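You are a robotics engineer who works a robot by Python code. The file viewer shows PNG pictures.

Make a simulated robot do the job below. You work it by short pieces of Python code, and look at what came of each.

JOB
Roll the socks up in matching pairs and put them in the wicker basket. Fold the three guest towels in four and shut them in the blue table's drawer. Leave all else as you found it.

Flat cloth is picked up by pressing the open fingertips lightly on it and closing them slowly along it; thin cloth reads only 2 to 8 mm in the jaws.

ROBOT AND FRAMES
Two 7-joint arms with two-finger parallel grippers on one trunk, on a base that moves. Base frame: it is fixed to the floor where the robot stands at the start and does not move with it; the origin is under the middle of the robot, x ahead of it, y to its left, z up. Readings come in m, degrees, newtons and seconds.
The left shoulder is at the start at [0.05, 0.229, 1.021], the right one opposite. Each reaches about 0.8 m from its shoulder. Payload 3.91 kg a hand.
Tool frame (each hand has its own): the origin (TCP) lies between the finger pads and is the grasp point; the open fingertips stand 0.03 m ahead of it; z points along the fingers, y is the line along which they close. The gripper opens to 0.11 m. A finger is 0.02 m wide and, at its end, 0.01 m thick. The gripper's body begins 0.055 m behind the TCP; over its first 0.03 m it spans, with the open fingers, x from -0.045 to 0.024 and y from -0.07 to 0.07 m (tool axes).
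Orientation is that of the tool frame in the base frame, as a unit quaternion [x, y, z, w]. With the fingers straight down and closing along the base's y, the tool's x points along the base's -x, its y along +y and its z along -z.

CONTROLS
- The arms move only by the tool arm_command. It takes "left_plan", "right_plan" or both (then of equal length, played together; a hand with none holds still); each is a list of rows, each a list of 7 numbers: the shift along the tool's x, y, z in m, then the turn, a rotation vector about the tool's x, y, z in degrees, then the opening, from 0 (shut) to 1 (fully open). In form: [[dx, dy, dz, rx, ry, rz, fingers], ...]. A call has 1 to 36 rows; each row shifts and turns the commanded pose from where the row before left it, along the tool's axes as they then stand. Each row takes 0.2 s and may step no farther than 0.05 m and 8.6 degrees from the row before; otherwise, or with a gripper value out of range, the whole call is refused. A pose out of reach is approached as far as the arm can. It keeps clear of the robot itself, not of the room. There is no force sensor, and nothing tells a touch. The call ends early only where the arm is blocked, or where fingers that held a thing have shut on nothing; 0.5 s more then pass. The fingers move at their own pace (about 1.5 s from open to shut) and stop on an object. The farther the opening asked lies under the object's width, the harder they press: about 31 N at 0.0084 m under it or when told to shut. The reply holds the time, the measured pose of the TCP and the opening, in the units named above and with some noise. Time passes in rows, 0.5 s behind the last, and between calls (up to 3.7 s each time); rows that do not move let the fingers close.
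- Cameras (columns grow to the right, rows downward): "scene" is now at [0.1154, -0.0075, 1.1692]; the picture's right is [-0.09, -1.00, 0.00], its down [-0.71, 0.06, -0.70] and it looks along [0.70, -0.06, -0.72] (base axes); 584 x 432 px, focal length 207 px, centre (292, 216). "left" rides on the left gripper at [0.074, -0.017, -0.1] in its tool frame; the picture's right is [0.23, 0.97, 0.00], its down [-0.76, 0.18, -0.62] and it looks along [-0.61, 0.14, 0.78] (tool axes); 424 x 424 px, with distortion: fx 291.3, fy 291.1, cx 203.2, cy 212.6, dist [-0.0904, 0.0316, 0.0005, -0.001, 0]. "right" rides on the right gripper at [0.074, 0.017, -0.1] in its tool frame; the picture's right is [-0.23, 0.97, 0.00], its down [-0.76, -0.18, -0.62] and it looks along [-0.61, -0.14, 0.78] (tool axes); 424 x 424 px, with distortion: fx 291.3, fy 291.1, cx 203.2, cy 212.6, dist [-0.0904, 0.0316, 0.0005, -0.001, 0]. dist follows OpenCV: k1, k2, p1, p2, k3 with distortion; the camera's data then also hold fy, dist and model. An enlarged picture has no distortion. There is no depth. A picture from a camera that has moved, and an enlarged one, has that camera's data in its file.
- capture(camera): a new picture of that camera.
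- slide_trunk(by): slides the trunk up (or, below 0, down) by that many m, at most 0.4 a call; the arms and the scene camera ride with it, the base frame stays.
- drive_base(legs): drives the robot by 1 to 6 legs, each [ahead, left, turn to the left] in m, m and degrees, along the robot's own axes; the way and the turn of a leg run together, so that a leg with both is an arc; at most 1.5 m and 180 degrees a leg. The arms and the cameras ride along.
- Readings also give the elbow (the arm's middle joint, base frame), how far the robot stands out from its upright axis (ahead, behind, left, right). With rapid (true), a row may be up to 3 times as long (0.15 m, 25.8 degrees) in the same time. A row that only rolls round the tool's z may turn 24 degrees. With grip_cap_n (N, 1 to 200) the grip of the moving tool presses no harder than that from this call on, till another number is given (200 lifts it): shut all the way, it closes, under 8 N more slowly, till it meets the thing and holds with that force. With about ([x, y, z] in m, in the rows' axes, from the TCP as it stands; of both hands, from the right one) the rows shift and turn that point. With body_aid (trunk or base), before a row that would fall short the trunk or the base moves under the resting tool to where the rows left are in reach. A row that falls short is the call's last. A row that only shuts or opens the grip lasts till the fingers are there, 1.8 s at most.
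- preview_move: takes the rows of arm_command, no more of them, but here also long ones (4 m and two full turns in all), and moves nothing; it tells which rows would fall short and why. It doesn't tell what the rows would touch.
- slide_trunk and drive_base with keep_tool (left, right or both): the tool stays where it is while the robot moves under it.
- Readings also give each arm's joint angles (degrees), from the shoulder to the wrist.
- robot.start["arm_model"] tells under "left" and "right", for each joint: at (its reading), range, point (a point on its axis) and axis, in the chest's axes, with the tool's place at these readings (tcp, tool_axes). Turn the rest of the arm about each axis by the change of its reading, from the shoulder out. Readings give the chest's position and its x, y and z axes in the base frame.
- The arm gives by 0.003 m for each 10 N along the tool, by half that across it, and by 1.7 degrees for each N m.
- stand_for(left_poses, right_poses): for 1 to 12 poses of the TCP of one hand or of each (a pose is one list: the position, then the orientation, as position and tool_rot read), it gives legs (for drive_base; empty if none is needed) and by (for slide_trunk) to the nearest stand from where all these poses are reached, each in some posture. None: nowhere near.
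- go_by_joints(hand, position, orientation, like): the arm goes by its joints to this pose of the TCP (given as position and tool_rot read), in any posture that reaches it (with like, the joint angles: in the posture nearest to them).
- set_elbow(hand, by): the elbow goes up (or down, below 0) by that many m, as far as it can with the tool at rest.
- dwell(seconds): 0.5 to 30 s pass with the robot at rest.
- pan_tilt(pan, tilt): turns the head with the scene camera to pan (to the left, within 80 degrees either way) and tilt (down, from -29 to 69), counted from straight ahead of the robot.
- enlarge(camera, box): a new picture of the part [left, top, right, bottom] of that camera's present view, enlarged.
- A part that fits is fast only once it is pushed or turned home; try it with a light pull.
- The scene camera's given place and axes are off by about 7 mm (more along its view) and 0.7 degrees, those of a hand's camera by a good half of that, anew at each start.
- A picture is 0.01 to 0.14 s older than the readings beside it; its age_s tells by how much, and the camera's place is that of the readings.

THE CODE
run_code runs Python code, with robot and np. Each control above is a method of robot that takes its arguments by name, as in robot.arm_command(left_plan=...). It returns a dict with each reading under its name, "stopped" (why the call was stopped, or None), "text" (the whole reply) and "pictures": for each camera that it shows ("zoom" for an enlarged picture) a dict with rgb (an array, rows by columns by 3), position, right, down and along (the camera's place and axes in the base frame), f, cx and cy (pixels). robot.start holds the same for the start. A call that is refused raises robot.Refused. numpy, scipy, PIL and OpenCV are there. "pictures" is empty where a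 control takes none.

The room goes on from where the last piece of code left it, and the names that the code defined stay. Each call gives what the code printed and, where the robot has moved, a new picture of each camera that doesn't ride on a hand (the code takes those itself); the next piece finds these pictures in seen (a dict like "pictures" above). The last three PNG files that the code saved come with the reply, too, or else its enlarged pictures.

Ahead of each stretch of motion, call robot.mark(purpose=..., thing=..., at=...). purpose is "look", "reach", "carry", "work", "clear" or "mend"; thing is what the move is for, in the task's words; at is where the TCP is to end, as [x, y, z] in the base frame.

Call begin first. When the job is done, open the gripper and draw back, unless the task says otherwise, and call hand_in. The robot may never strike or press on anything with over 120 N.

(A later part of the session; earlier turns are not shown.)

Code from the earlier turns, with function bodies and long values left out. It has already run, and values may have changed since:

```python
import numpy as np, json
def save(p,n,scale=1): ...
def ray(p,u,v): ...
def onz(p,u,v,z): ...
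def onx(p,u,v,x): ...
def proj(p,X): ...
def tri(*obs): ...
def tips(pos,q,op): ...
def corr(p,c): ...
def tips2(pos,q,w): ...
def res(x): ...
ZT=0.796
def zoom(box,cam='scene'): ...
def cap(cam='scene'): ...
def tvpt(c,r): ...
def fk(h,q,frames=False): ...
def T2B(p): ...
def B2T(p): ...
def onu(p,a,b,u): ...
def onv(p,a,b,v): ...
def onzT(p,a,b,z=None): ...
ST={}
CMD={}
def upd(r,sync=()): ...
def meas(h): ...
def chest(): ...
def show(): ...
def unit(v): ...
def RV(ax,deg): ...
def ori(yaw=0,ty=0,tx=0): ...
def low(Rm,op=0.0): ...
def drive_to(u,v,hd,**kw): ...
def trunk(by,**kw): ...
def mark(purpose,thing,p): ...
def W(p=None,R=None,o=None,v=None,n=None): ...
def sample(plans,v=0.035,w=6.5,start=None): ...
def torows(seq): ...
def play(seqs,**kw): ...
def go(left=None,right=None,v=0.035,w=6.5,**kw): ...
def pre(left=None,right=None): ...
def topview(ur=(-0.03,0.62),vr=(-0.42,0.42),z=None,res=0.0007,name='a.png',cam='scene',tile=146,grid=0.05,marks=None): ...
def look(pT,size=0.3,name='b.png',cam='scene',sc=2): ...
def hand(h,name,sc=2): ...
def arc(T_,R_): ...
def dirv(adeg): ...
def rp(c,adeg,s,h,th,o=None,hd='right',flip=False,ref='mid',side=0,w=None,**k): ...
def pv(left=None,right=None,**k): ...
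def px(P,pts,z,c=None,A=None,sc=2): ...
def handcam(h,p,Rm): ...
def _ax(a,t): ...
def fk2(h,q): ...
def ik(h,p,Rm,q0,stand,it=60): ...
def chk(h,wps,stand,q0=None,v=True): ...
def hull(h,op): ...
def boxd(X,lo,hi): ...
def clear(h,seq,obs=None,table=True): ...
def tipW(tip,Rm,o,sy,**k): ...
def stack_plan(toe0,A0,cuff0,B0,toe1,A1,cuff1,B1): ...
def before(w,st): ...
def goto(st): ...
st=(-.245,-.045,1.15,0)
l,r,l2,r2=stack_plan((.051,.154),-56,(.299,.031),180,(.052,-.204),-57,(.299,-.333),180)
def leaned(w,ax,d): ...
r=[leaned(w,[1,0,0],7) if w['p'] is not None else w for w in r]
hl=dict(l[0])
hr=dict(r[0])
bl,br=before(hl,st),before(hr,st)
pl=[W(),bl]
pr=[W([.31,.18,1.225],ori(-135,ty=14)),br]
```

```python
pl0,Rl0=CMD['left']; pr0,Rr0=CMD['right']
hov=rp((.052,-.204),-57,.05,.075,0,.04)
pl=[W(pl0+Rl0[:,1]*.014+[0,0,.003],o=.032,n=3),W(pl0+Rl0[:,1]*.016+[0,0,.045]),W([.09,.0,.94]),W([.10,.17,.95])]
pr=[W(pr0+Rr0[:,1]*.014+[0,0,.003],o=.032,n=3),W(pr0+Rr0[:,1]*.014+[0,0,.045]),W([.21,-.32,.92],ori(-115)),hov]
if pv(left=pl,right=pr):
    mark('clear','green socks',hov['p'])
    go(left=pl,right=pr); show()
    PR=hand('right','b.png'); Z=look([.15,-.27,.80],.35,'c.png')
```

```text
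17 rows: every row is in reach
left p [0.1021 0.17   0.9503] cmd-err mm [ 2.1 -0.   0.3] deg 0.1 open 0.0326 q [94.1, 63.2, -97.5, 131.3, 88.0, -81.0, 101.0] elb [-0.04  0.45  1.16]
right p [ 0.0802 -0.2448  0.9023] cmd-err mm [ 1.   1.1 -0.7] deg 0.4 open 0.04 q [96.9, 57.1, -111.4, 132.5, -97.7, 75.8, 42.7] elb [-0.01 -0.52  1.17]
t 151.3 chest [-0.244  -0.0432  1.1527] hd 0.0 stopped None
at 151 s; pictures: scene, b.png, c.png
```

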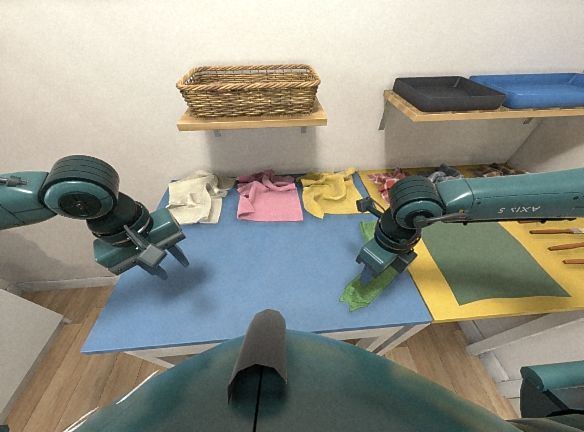

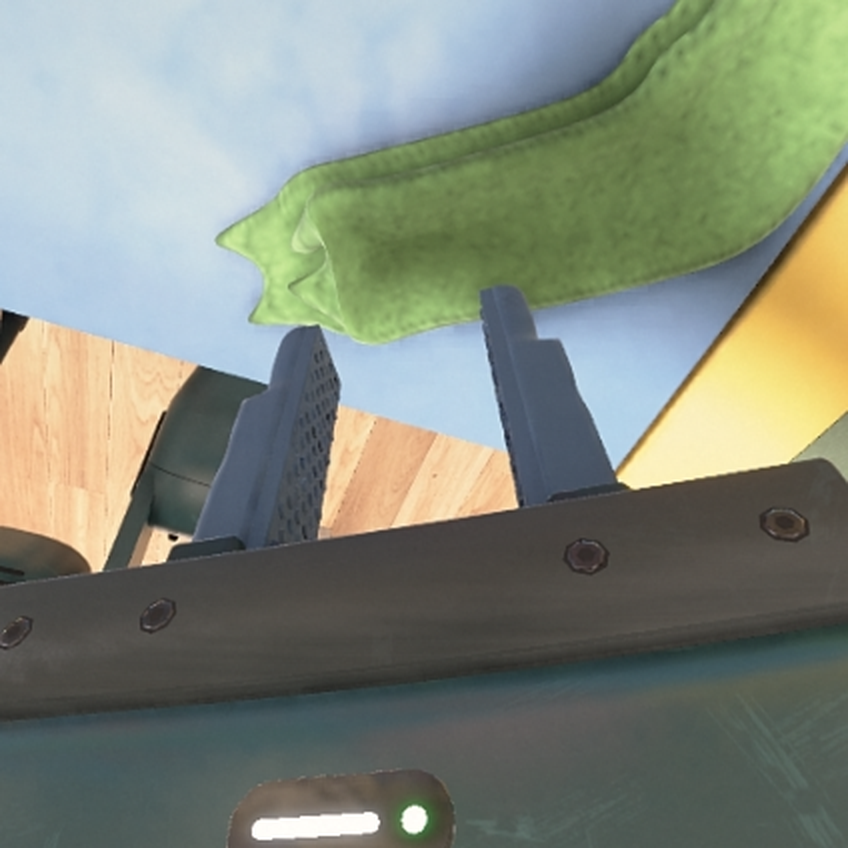

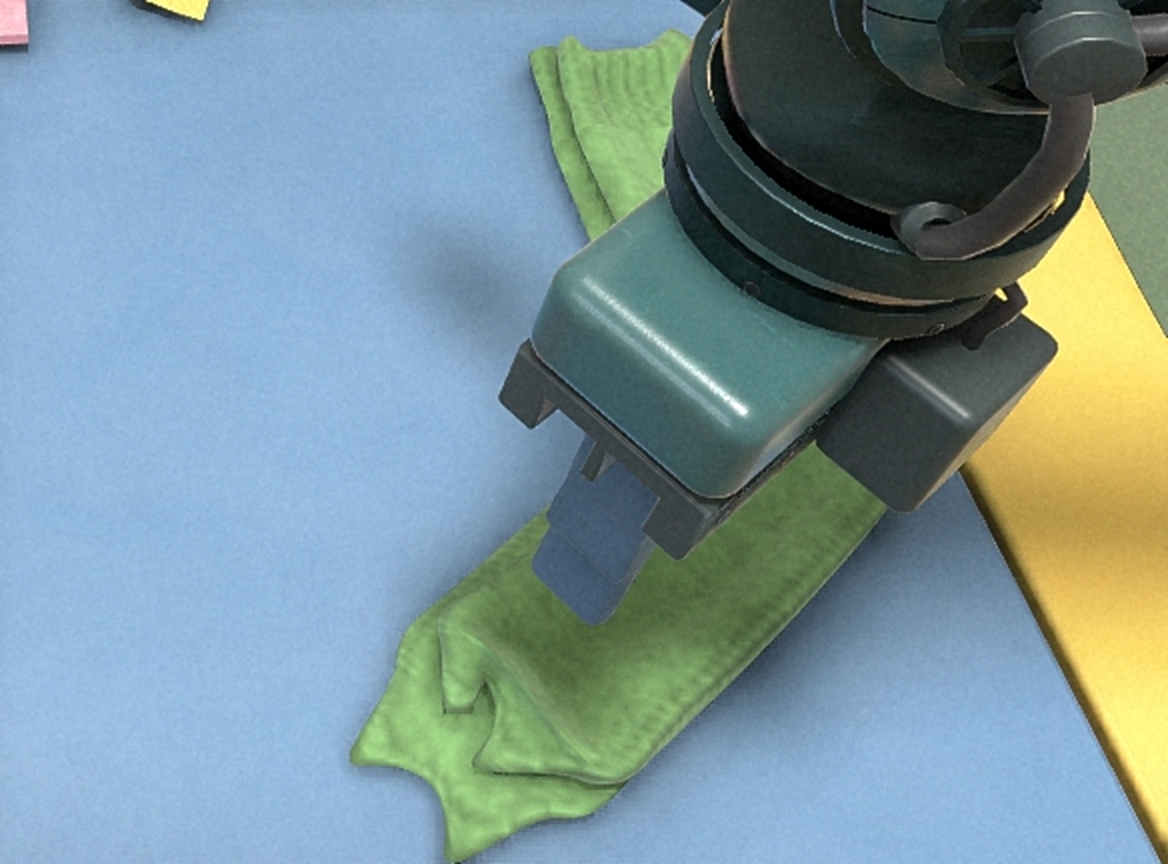

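```python
c=(.052,-.204); A=-57
px(Z,[(418,775),(490,690),(445,625),(620,780)],ZT+.008,c,A); px(PR,[(262,272),(328,262),(600,115),(750,250)],ZT+.008,c,A)
s1=[rp(c,A,.036,.035,-7,.044,ref='front',side=-.002),rp(c,A,.037,.0055,-7,.044,ref='front',side=-.002,v=.02),rp(c,A,.037,.002,-7,0,ref='front',side=-.002,n=6),W(n=1)]
s1b=[rp(c,A,.046,.028,12),rp(c,A,.075,.04,38),rp(c,A,.108,.02,51)]
if pv(right=s1+s1b):
    mark('work','green socks',s1b[-1]['p'])
    go(right=s1,grip_cap_n=15); print(ST['right_opening']); hand('right','a.png')
    if ST['right_opening']>.0025:
        go(right=s1b,v=.025); show()
        PR=hand('right','b.png'); Z=look([.12,-.28,.80],.25,'c.png')
```

```text
(418, 775) [ 0.052 -0.193  0.804] s -0.009 side 0.006
(490, 690) [ 0.073 -0.218  0.804] s 0.023 side 0.010
(445, 625) [ 0.092 -0.211  0.804] s 0.027 side 0.030
(620, 780) [ 0.047 -0.245  0.804] s 0.031 side -0.027
(262, 272) [ 0.051 -0.197  0.804] s -0.006 side 0.003
(328, 262) [ 0.063 -0.219  0.804] s 0.019 side 0.001
(600, 115) [ 0.14  -0.286  0.804] s 0.117 side 0.029
(750, 250) [ 0.121 -0.361  0.804] s 0.169 side -0.027
21 rows: every row is in reach
0.0051
left p [0.1016 0.1702 0.9502] cmd-err mm [1.6 0.2 0.2] deg 0.2 open 0.0326 q [94.4, 63.3, -97.2, 131.4, 88.6, -81.4, 101.0] elb [-0.04  0.45  1.16]
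right p [ 0.1243 -0.3133  0.8364] cmd-err mm [ 0.7  0.8 -0.5] deg 0.2 open 0.0046 q [76.4, 61.9, -107.3, 86.3, -42.6, 76.2, -27.0] elb [-0.04 -0.54  1.11]
t 156.9 chest [-0.2441 -0.0433  1.1495] hd 0.0 stopped None
at 157 s; pictures: scene, a.png, b.png, c.png
```

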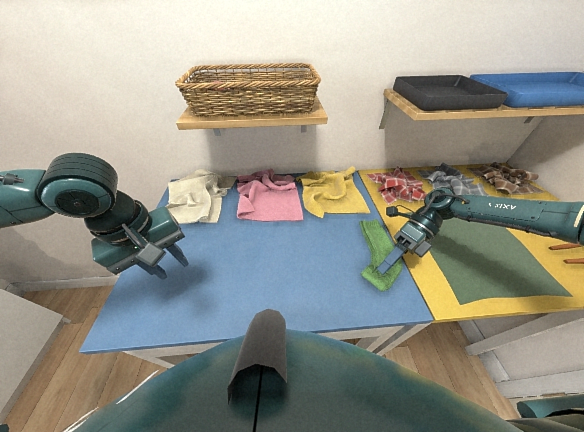

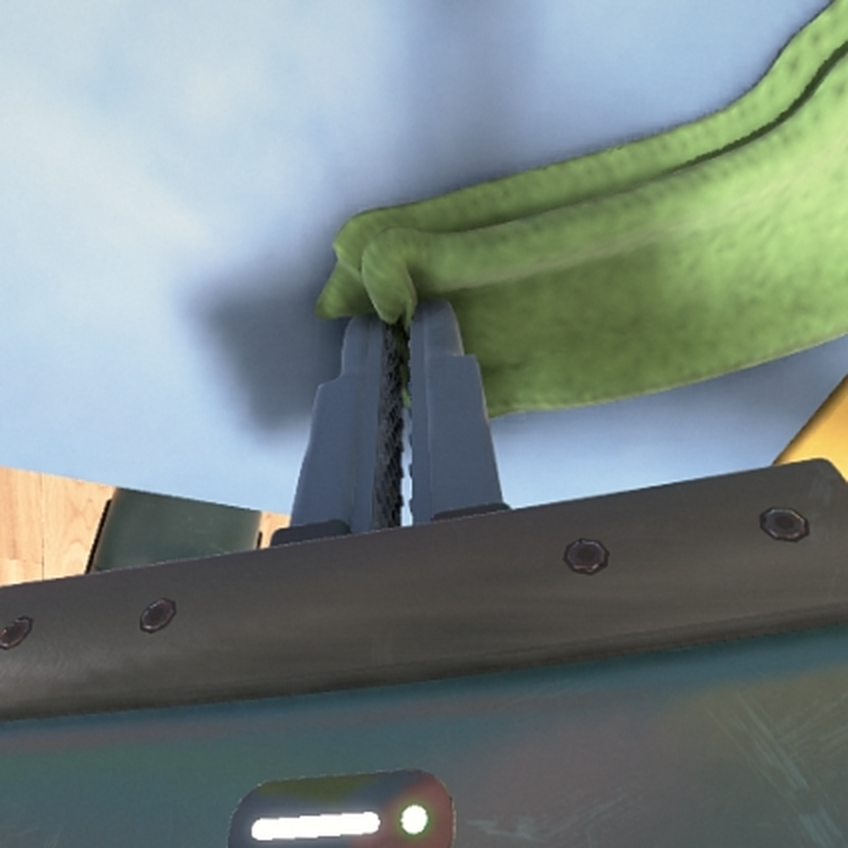

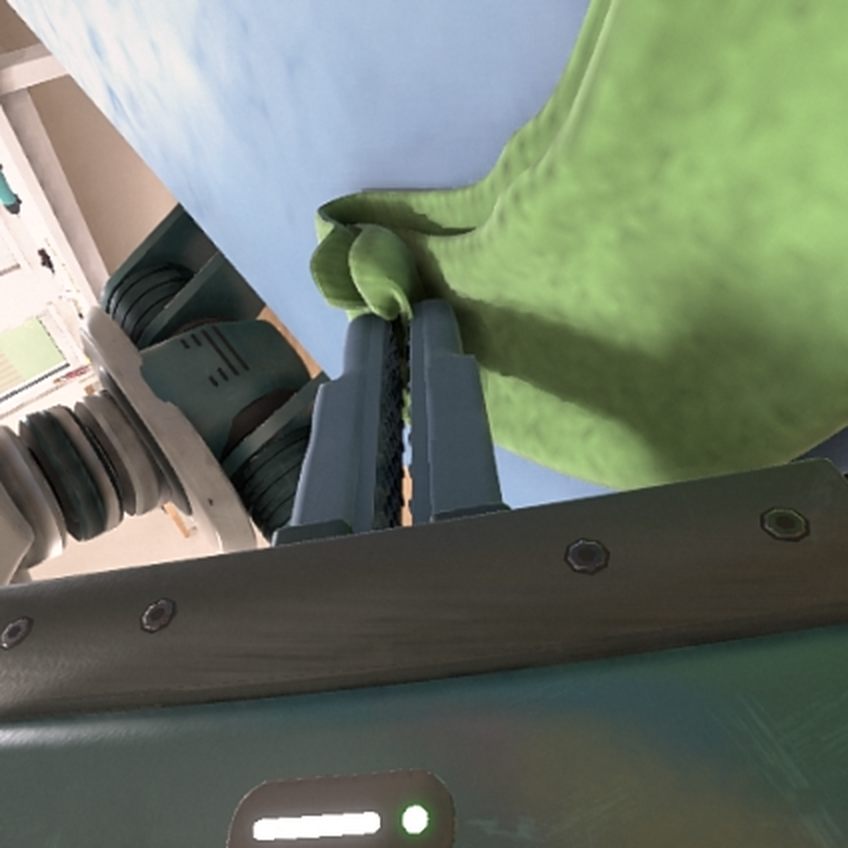

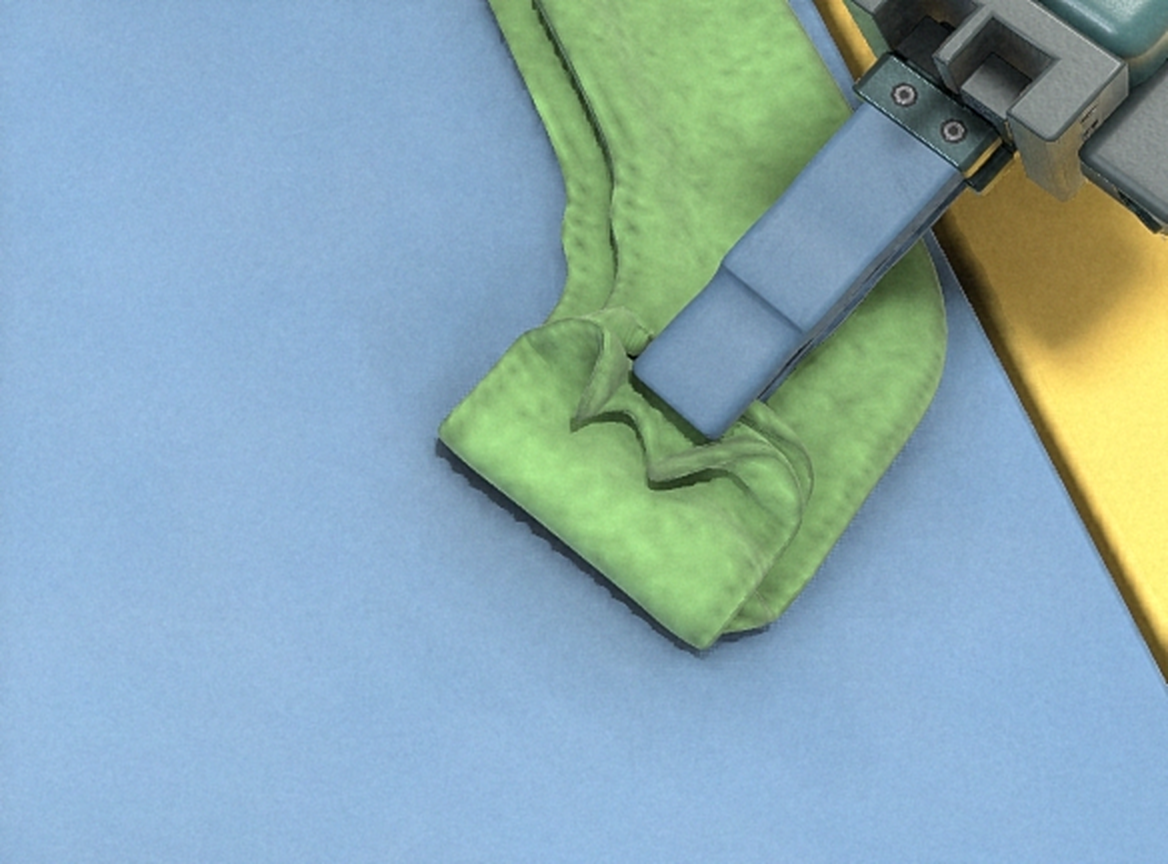

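```python
w=[rp(c,A,.113,.019,51,v=.015),rp(c,A,.114,.023,50,.018,n=2),rp(c,A,.148,.027,45,.02),rp(c,A,.158,.05,30,.03),rp(c,A,.11,.075,0,.05),rp(c,A,.055,.05,-25,.062,ref='rear')]
if pv(right=w):
    go(right=w,v=.03); show()
    PR=hand('right','b.png'); Z=look([.12,-.28,.80],.25,'c.png')
```

```text
15 rows: every row is in reach
left p [0.1017 0.1701 0.9501] cmd-err mm [1.7 0.1 0.1] deg 0.2 open 0.0326 q [94.4, 63.3, -97.2, 131.4, 88.5, -81.4, 101.0] elb [-0.04  0.45  1.16]
right p [ 0.0913 -0.2615  0.8885] cmd-err mm [0.9 1.5 0.2] deg 0.2 open 0.062 q [95.6, 44.4, -117.3, 135.4, -116.9, 92.8, 61.3] elb [ 0.04 -0.48  1.16]
t 160.6 chest [-0.244  -0.0435  1.1494] hd 0.0 stopped None
at 161 s; pictures: scene, b.png, c.png
```

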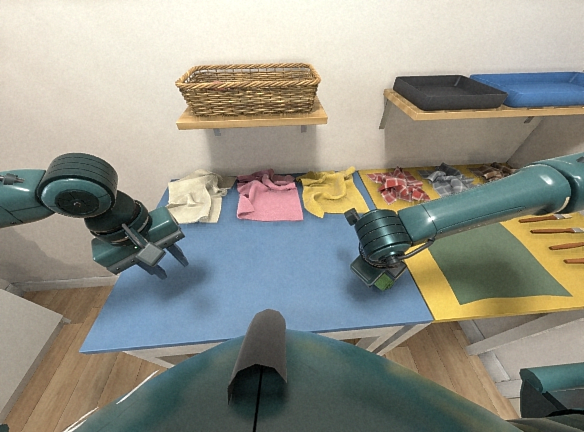

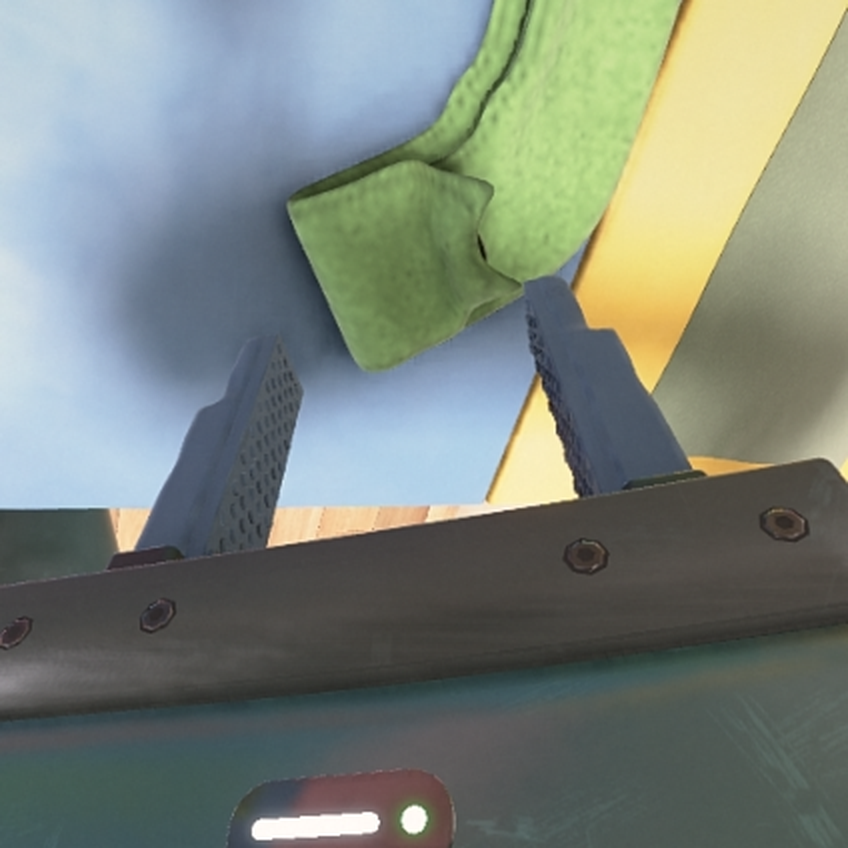

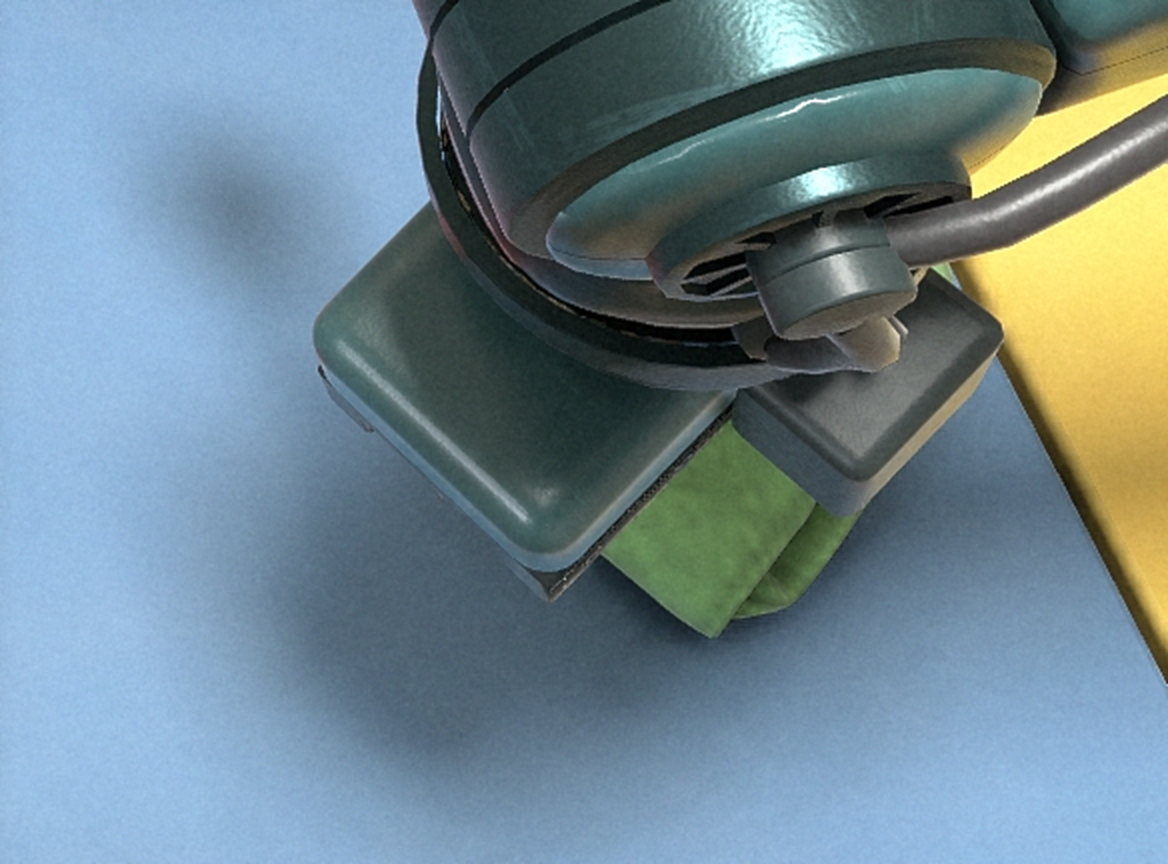

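```python
px(PR,[(290,203),(368,370),(478,235)],ZT+.017,c,A); px(PR,[(445,115),(600,220),(675,20),(495,10)],ZT+.008,c,A)
a=onzT(PR,290/2,203/2,ZT+.017); b=onzT(PR,368/2,370/2,ZT+.017); c=((a+b)/2)[:2]+dirv(A+90)[:2]*-.003; A=-55; th=-36; print(c)
s2=[rp(c,A,-.012,.004,th,.064,ref='rear',v=.018),rp(c,A,.03,.004,th,.012,ref='rear',n=6),W(o=0,n=2)]
p0=c+dirv(A)[:2]*.036; c2=p0+dirv(-44)[:2]*.064; A2=-30; print(p0,c2)
s2b=[rp(p0,-50,.006,.036,-8),rp((p0+c2)/2,-40,.004,.048,26),rp(c2,A2,0,.024,50)]
if pv(right=s2+s2b):
    mark('work','green socks',s2b[-1]['p'])
    go(right=s2,grip_cap_n=12); print(ST['right_opening']); PR=hand('right','a.png')
    if ST['right_opening']>.004:
        go(right=s2b,v=.025); show()
        PR=hand('right','b.png'); Z=look([.16,-.32,.80],.25,'c.png')
```

```text
(290, 203) [ 0.119 -0.248  0.813] s 0.073 side 0.032
(368, 370) [ 0.07  -0.288  0.813] s 0.080 side -0.031
(478, 235) [ 0.124 -0.314  0.813] s 0.131 side 0.000
(445, 115) [ 0.156 -0.293  0.804] s 0.132 side 0.039
(600, 220) [ 0.142 -0.374  0.804] s 0.191 side -0.017
(675, 20) [ 0.215 -0.371  0.804] s 0.229 side 0.045
(495, 10) [ 0.19  -0.299  0.804] s 0.155 side 0.064
[ 0.0916 -0.2694]
[ 0.1123 -0.2989] [ 0.1583 -0.3433]
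26 rows: every row is in reach
0.0062
left p [0.1017 0.1702 0.9501] cmd-err mm [1.7 0.2 0.1] deg 0.2 open 0.0326 q [94.4, 63.3, -97.2, 131.4, 88.5, -81.4, 101.0] elb [-0.04  0.45  1.16]
right p [ 0.1793 -0.354   0.8409] cmd-err mm [ 1.1  0.9 -0.4] deg 0.3 open 0.0059 q [80.1, 42.9, -112.0, 57.1, -47.4, 100.9, -52.1] elb [ 0.04 -0.47  1.1 ]
t 168.0 chest [-0.244  -0.0434  1.1494] hd 0.0 stopped None
at 168 s; pictures: scene, a.png, b.png, c.png
```

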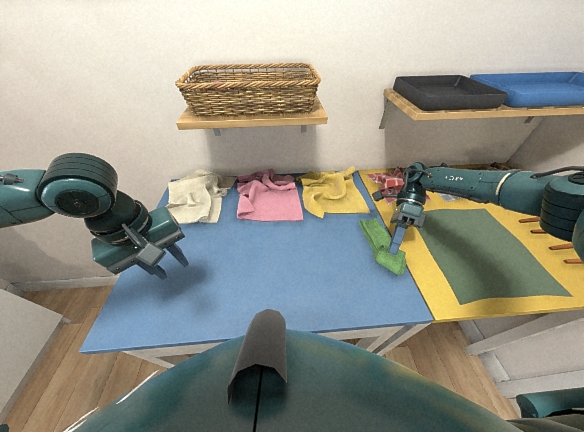

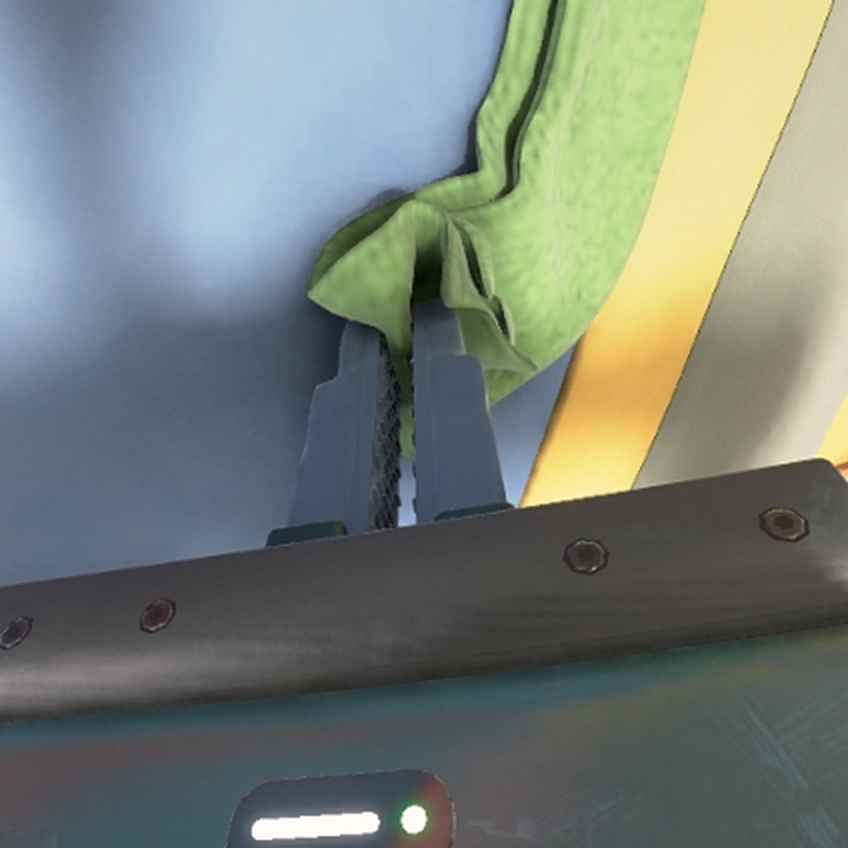

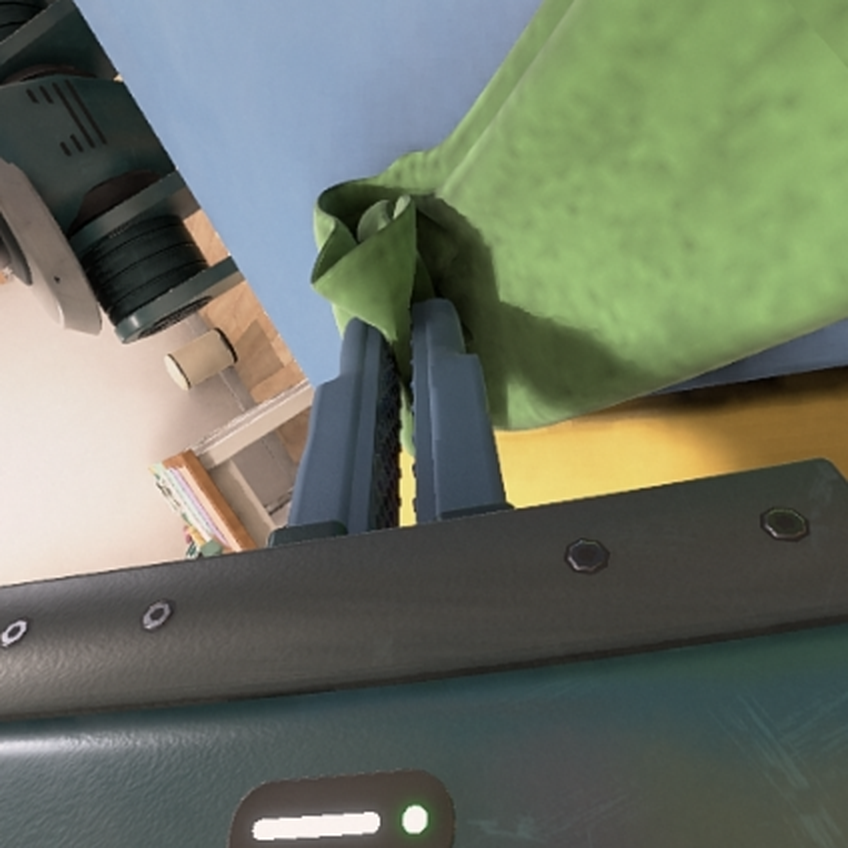

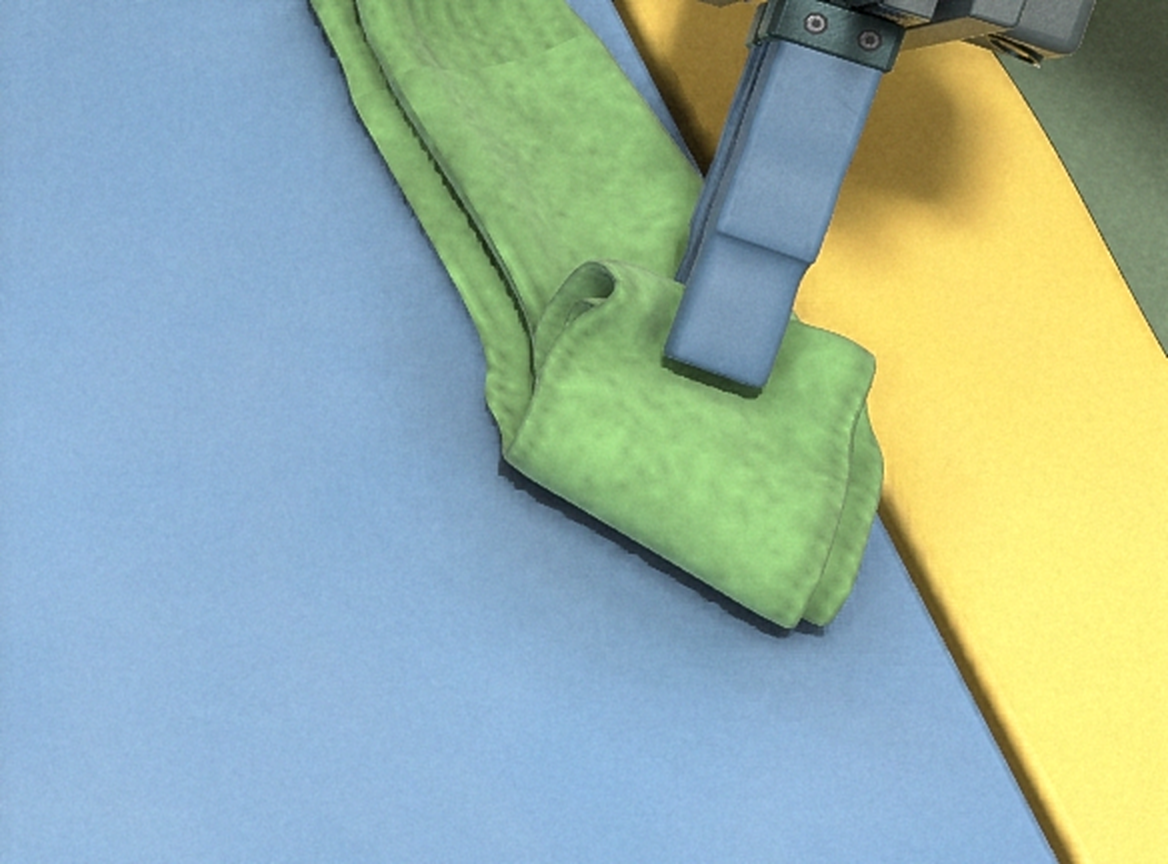

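```python
c2=c2+[.003,.004]; A2=-27
rel=[rp(c2,A2,-.002,.028,38,.02,ref='rear',n=2),rp(c2,A2,0,.027,14,.042,ref='rear',n=2),rp(c2,A2,.001,.024,6,.062,ref='rear',n=2),rp(c2,A2,0,.058,-3,.066,ref='rear'),rp(c2,-33,-.06,.055,-24,.072,ref='rear')]
if pv(right=rel):
    go(right=rel); show()
    PR=hand('right','b.png'); Z=look([.16,-.32,.80],.25,'c.png')
```

```text
14 rows: every row is in reach
left p [0.1017 0.1704 0.9499] cmd-err mm [ 1.7  0.4 -0.1] deg 0.2 open 0.0326 q [94.4, 63.3, -97.2, 131.4, 88.5, -81.3, 101.0] elb [-0.04  0.45  1.16]
right p [ 0.1294 -0.3165  0.8944] cmd-err mm [ 1.1  1.4 -0.6] deg 0.2 open 0.0719 q [102.8, 61.9, -123.8, 134.9, -125.7, 78.2, 23.2] elb [-0.03 -0.54  1.18]
t 171.2 chest [-0.244  -0.0432  1.1499] hd 0.0 stopped None
at 171 s; pictures: scene, b.png, c.png
```

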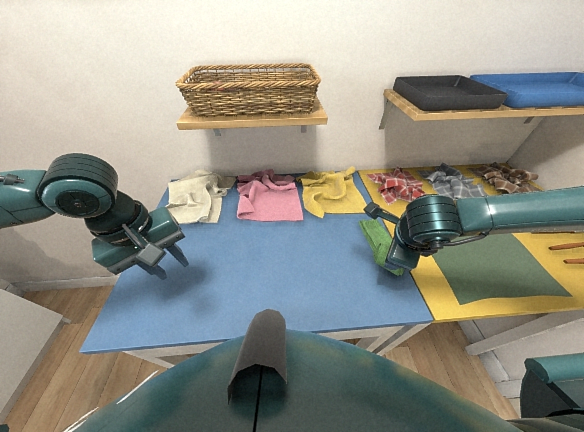

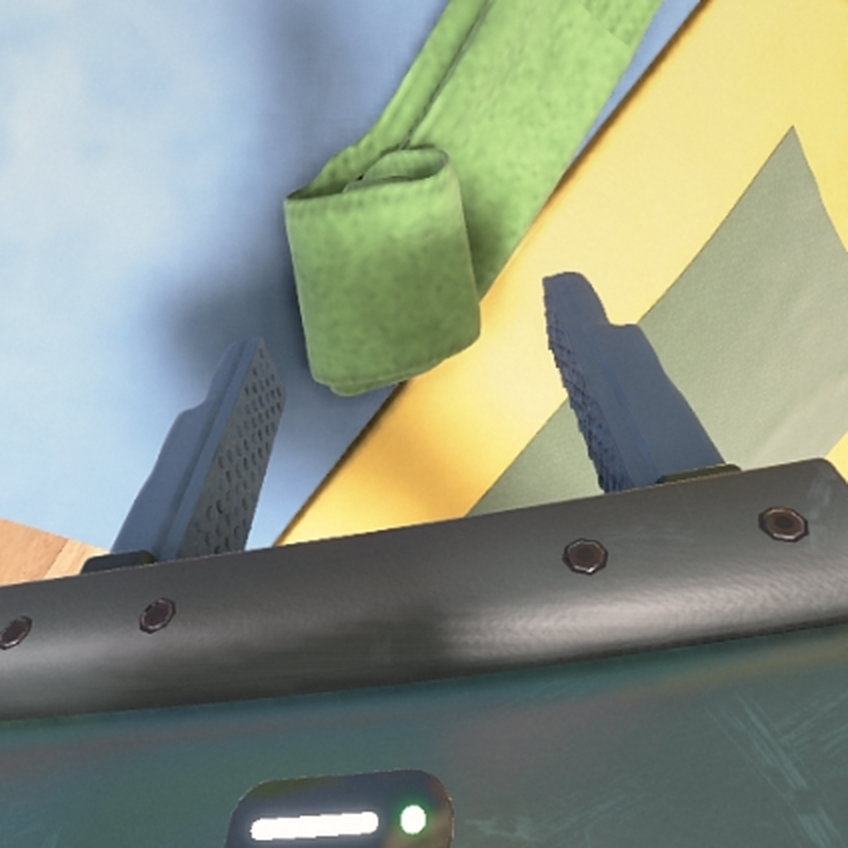

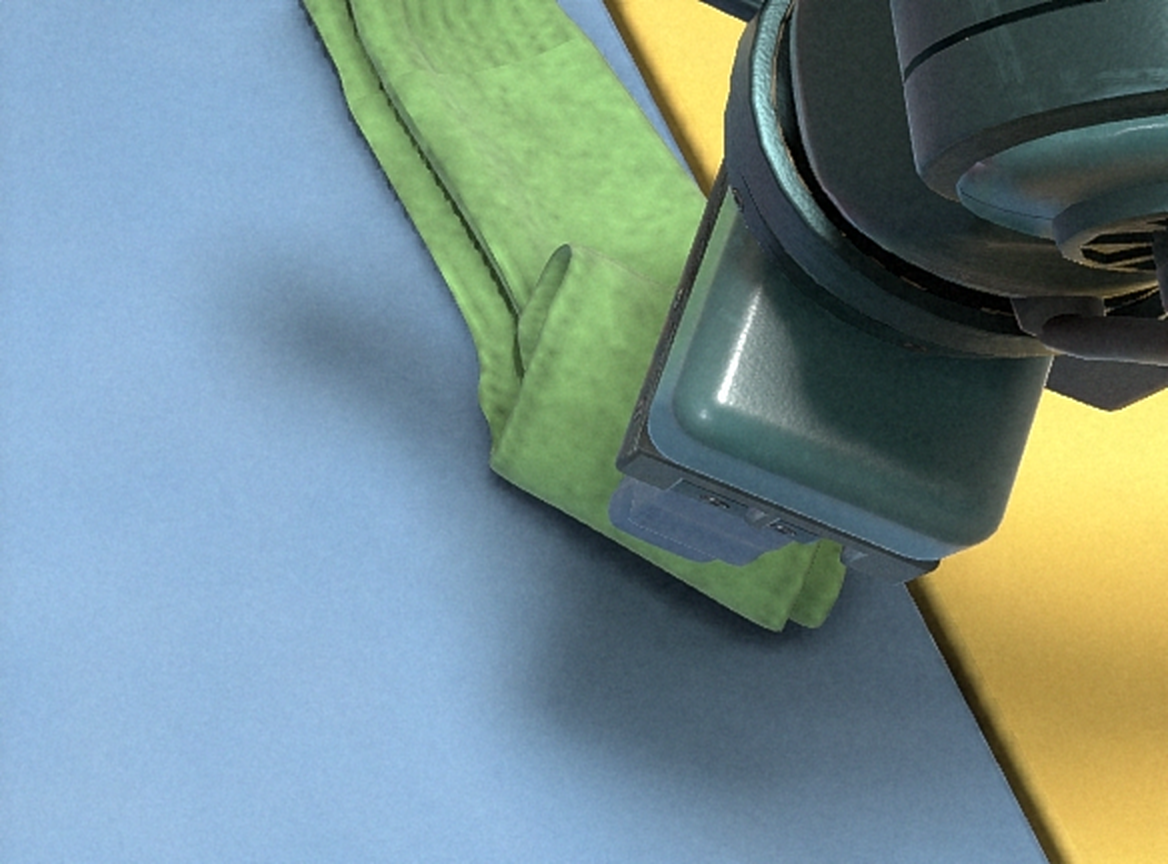

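```python
px(PR,[(286,200),(315,378),(340,393),(445,152),(478,335)],ZT+.022); px(Z,[(305,5),(560,5),(480,350),(700,195)],ZT+.008)
a=onzT(PR,286/2,200/2,ZT+.02); b=onzT(PR,322/2,385/2,ZT+.02); c=((a+b)/2)[:2]; A=-36; th=-34; print(c)
s3=[rp(c,A,-.013,.004,th,.072,ref='rear',v=.018),rp(c,A,.03,.004,th,.014,ref='rear',n=6),W(o=0,n=2)]
p0=c+dirv(A)[:2]*.036; c2=np.array([p0[0]+.05,-.336]); A2=-8; print(p0,c2)
s3b=[rp(p0,-30,.002,.034,-8),rp((p0+c2)/2,-18,.002,.05,24),rp(c2,A2,0,.029,48)]
if pv(right=s3+s3b):
    mark('work','green socks',s3b[-1]['p'])
    go(right=s3); print(ST['right_opening']); PR=hand('right','a.png')
    if ST['right_opening']>.006:
        go(right=s3b,v=.025); show()
        PR=hand('right','b.png'); Z=look([.2,-.33,.80],.25,'c.png')
```

```text
(286, 200) [ 0.148 -0.291  0.818] 
(315, 378) [ 0.107 -0.334  0.818] 
(340, 393) [ 0.107 -0.346  0.818] 
(445, 152) [ 0.19  -0.322  0.818] 
(478, 335) [ 0.153 -0.378  0.818] 
(305, 5) [ 0.292 -0.294  0.804] 
(560, 5) [ 0.286 -0.362  0.804] 
(480, 350) [ 0.182 -0.303  0.804] 
(700, 195) [ 0.222 -0.373  0.804] 
[ 0.1266 -0.3151]
[ 0.1557 -0.3363] [ 0.2057 -0.336 ]
25 rows: every row is in reach
0.0121
left p [0.1018 0.1704 0.9499] cmd-err mm [ 1.8  0.4 -0.1] deg 0.2 open 0.0326 q [94.3, 63.3, -97.3, 131.4, 88.4, -81.3, 101.0] elb [-0.04  0.45  1.16]
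right p [ 0.229  -0.3377  0.8465] cmd-err mm [ 1.2  1.4 -0.6] deg 0.1 open 0.0097 q [79.7, 23.3, -115.7, 33.6, -56.7, 112.1, -74.3] elb [ 0.09 -0.38  1.09]
t 179.1 chest [-0.2439 -0.0431  1.1507] hd 0.0 stopped None
at 179 s; pictures: scene, a.png, b.png, c.png
```

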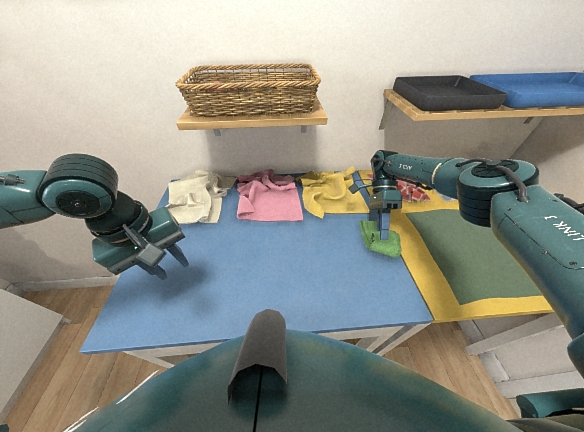

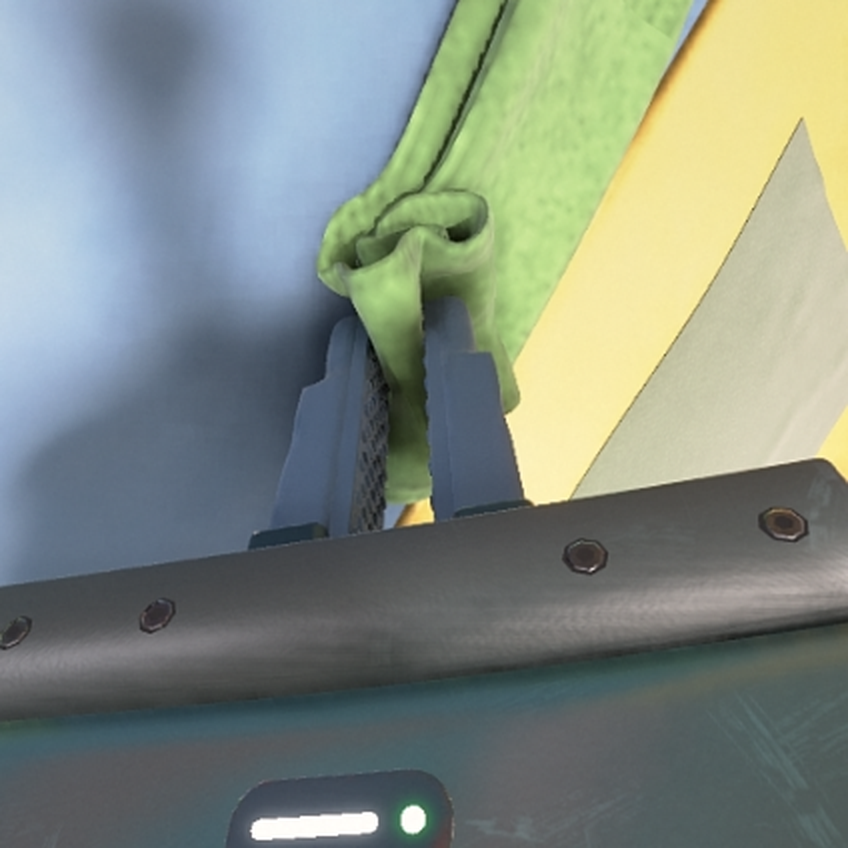

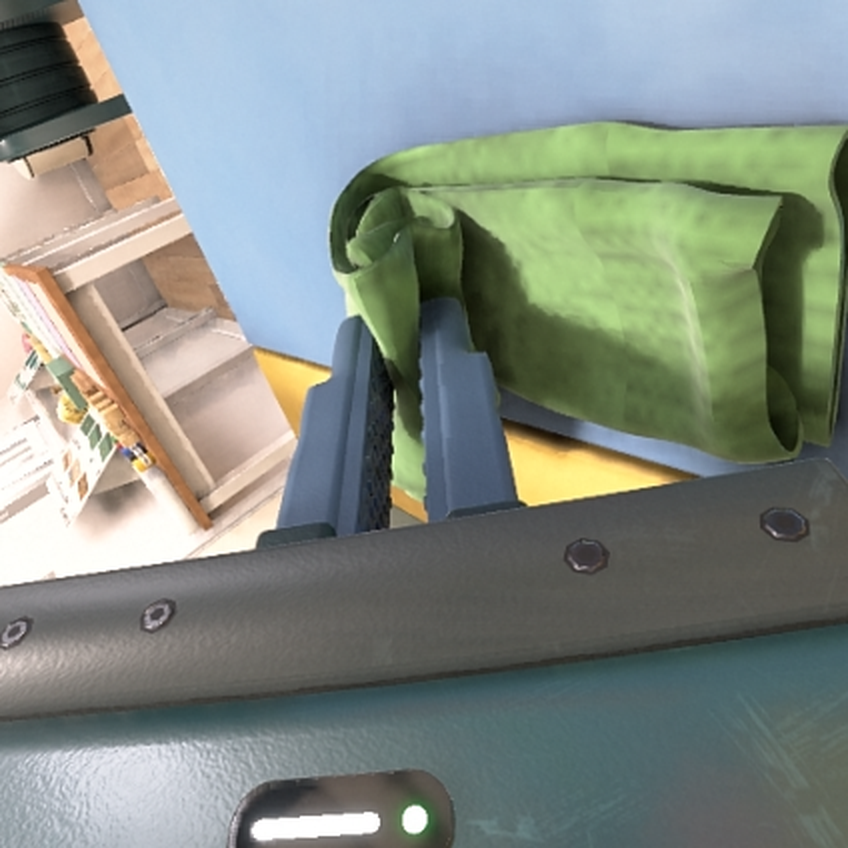

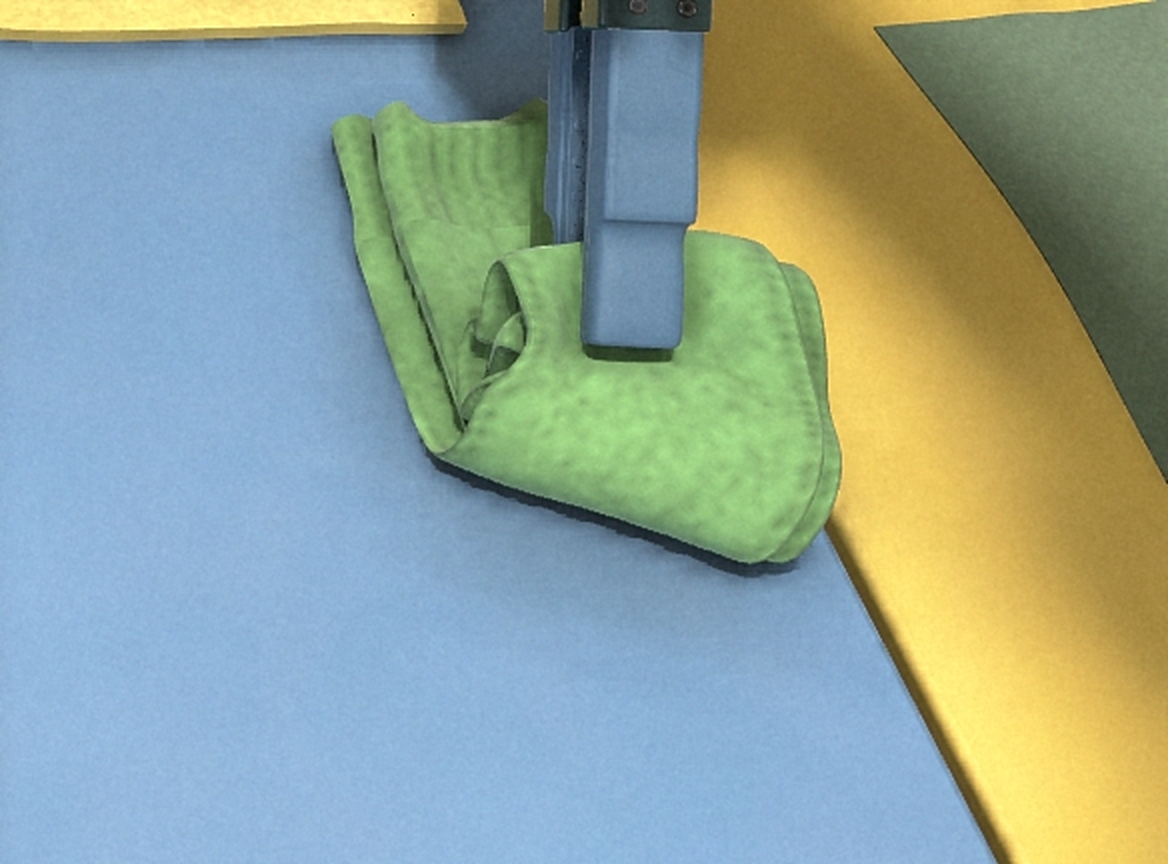

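```python
c2=np.array([.212,-.324]); A2=-8
rel=[rp(c2,A2,0,.028,47,v=.012),rp(c2,A2,-.002,.032,35,.024,ref='rear',n=2),rp(c2,A2,0,.031,14,.046,ref='rear',n=2),rp(c2,A2,.001,.028,6,.066,ref='rear',n=2),rp(c2,A2,0,.064,-3,.07,ref='rear'),rp(c2,-14,-.062,.058,-22,.074,ref='rear')]
if pv(right=rel):
    go(right=rel); show()
    PR=hand('right','b.png'); Z=look([.2,-.32,.80],.25,'c.png')
```

```text
14 rows: every row is in reach
left p [0.1017 0.1702 0.95  ] cmd-err mm [1.7 0.2 0. ] deg 0.2 open 0.0326 q [94.3, 63.3, -97.3, 131.4, 88.4, -81.3, 101.0] elb [-0.04  0.45  1.16]
right p [ 0.175  -0.3136  0.897 ] cmd-err mm [ 0.8  1.  -0.7] deg 0.2 open 0.0746 q [105.3, 62.1, -124.3, 126.5, -120.3, 65.9, -3.4] elb [-0.04 -0.54  1.18]
t 182.7 chest [-0.2441 -0.0434  1.1504] hd 0.0 stopped None
at 183 s; pictures: scene, b.png, c.png
```

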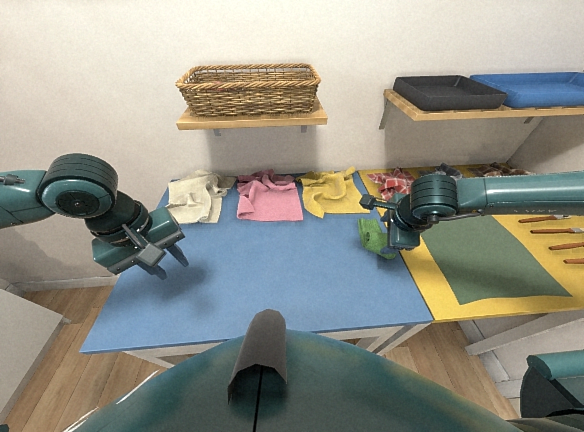

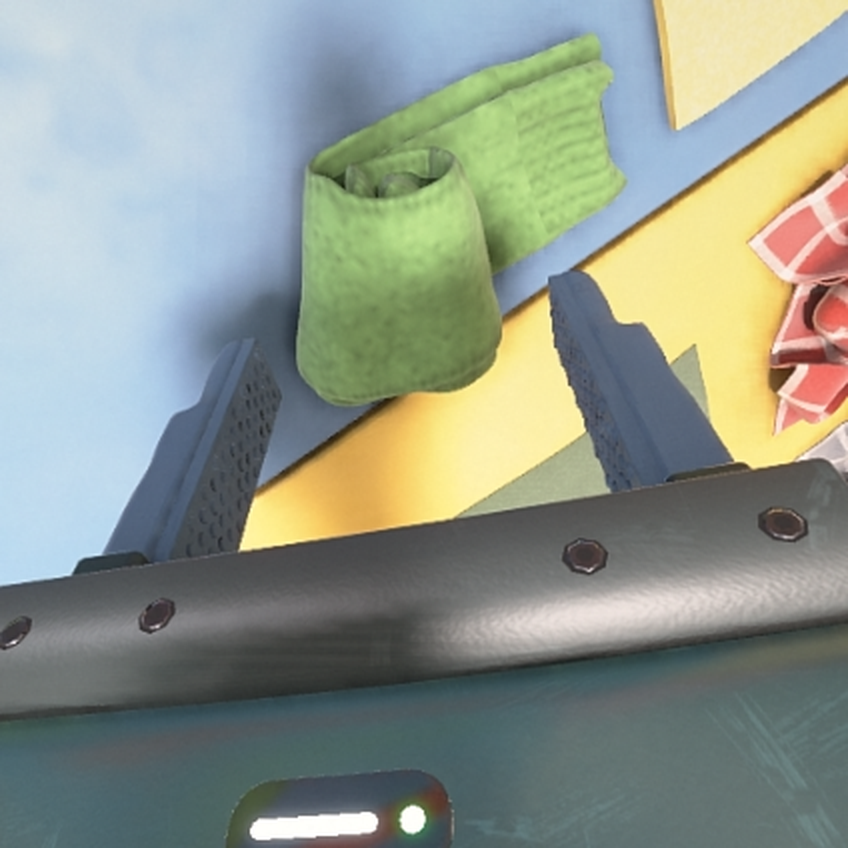

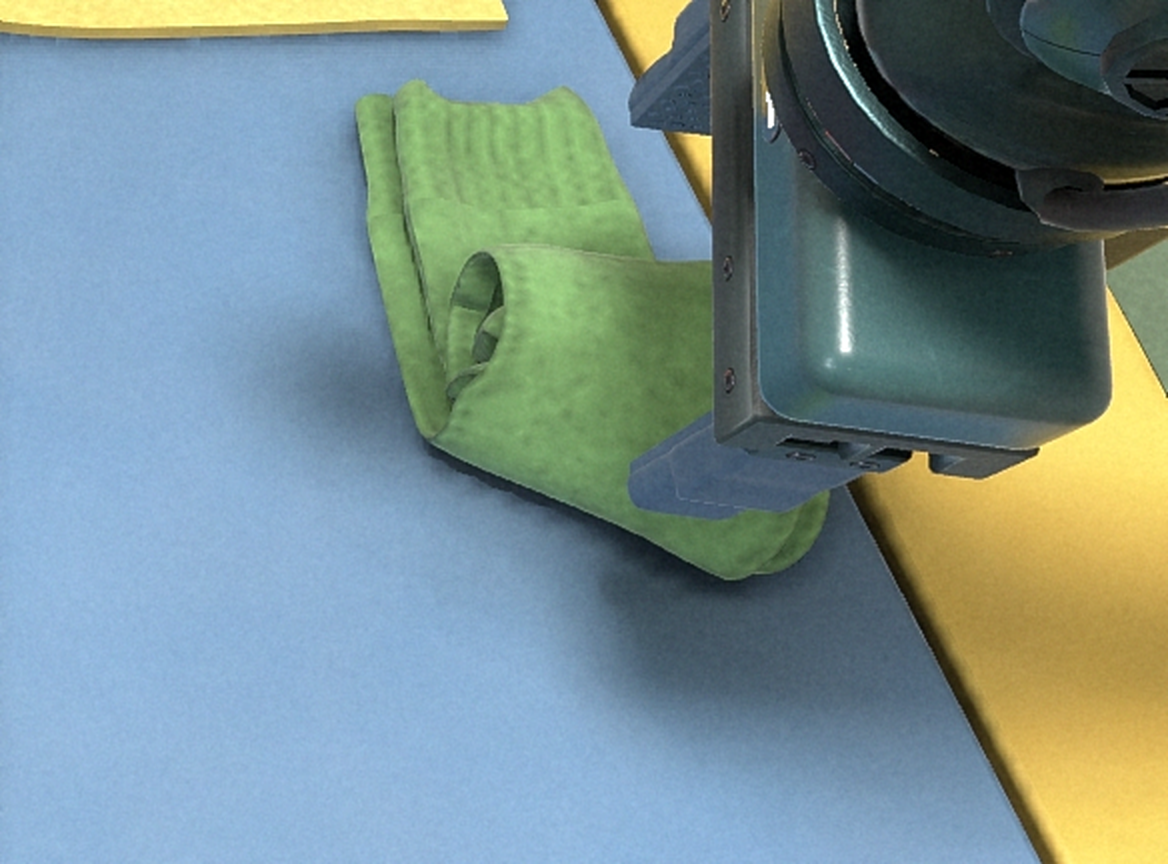

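```python
px(Z,[(432,438),(730,578),(480,252),(700,262)],ZT+.024); px(Z,[(375,98),(570,92)],ZT+.01)
a=onzT(Z,432/2,438/2,ZT+.016); b=onzT(Z,760/2,575/2,ZT+.02); c=((a+b)/2)[:2]+[0,-.004]; A=-17; th=-32; print(c)
s4=[rp(c,A,-.016,.004,th,.075,ref='rear',v=.018),rp(c,A,.03,.004,th,.018,ref='rear',n=6),W(o=0,n=2)]
p0=c+dirv(A)[:2]*.037; p1=p0+[-.062,.03]; c2=p1+dirv(2)[:2]*.06; A2=-6; print(p0,p1,c2)
s4b=[rp(p1+[.008,-.004],-16,0,.03,-15),rp(p1+[.016,0],-10,0,.056,20),rp(c2,A2,0,.03,48)]
if pv(right=s4+s4b):
    mark('work','green socks',s4b[-1]['p'])
    go(right=s4); print(ST['right_opening']); PR=hand('right','a.png')
    if ST['right_opening']>.006:
        go(right=s4b,v=.025); show()
        PR=hand('right','b.png'); Z=look([.2,-.3,.80],.25,'c.png')
```

```text
(432, 438) [ 0.189 -0.274  0.82 ] 
(730, 578) [ 0.148 -0.328  0.82 ] 
(480, 252) [ 0.242 -0.303  0.82 ] 
(700, 262) [ 0.235 -0.356  0.82 ] 
(375, 98) [ 0.307 -0.3    0.806] 
(570, 92) [ 0.305 -0.353  0.806] 
[ 0.1725 -0.3114]
[ 0.2079 -0.3222] [ 0.1459 -0.2922] [ 0.2059 -0.2901]
25 rows: every row is in reach
0.013
left p [0.1016 0.1701 0.9501] cmd-err mm [1.6 0.1 0.1] deg 0.2 open 0.0326 q [93.6, 63.4, -96.4, 131.4, 88.4, -81.7, 101.0] elb [-0.04  0.45  1.16]
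right p [ 0.2293 -0.2916  0.8468] cmd-err mm [ 1.2  0.8 -1.3] deg 0.1 open 0.0119 q [79.9, 19.8, -114.2, 36.5, -56.1, 111.4, -69.3] elb [ 0.1  -0.36  1.09]
t 191.2 chest [-0.2442 -0.0433  1.1497] hd 0.0 stopped None
at 191 s; pictures: scene, a.png, b.png, c.png
```

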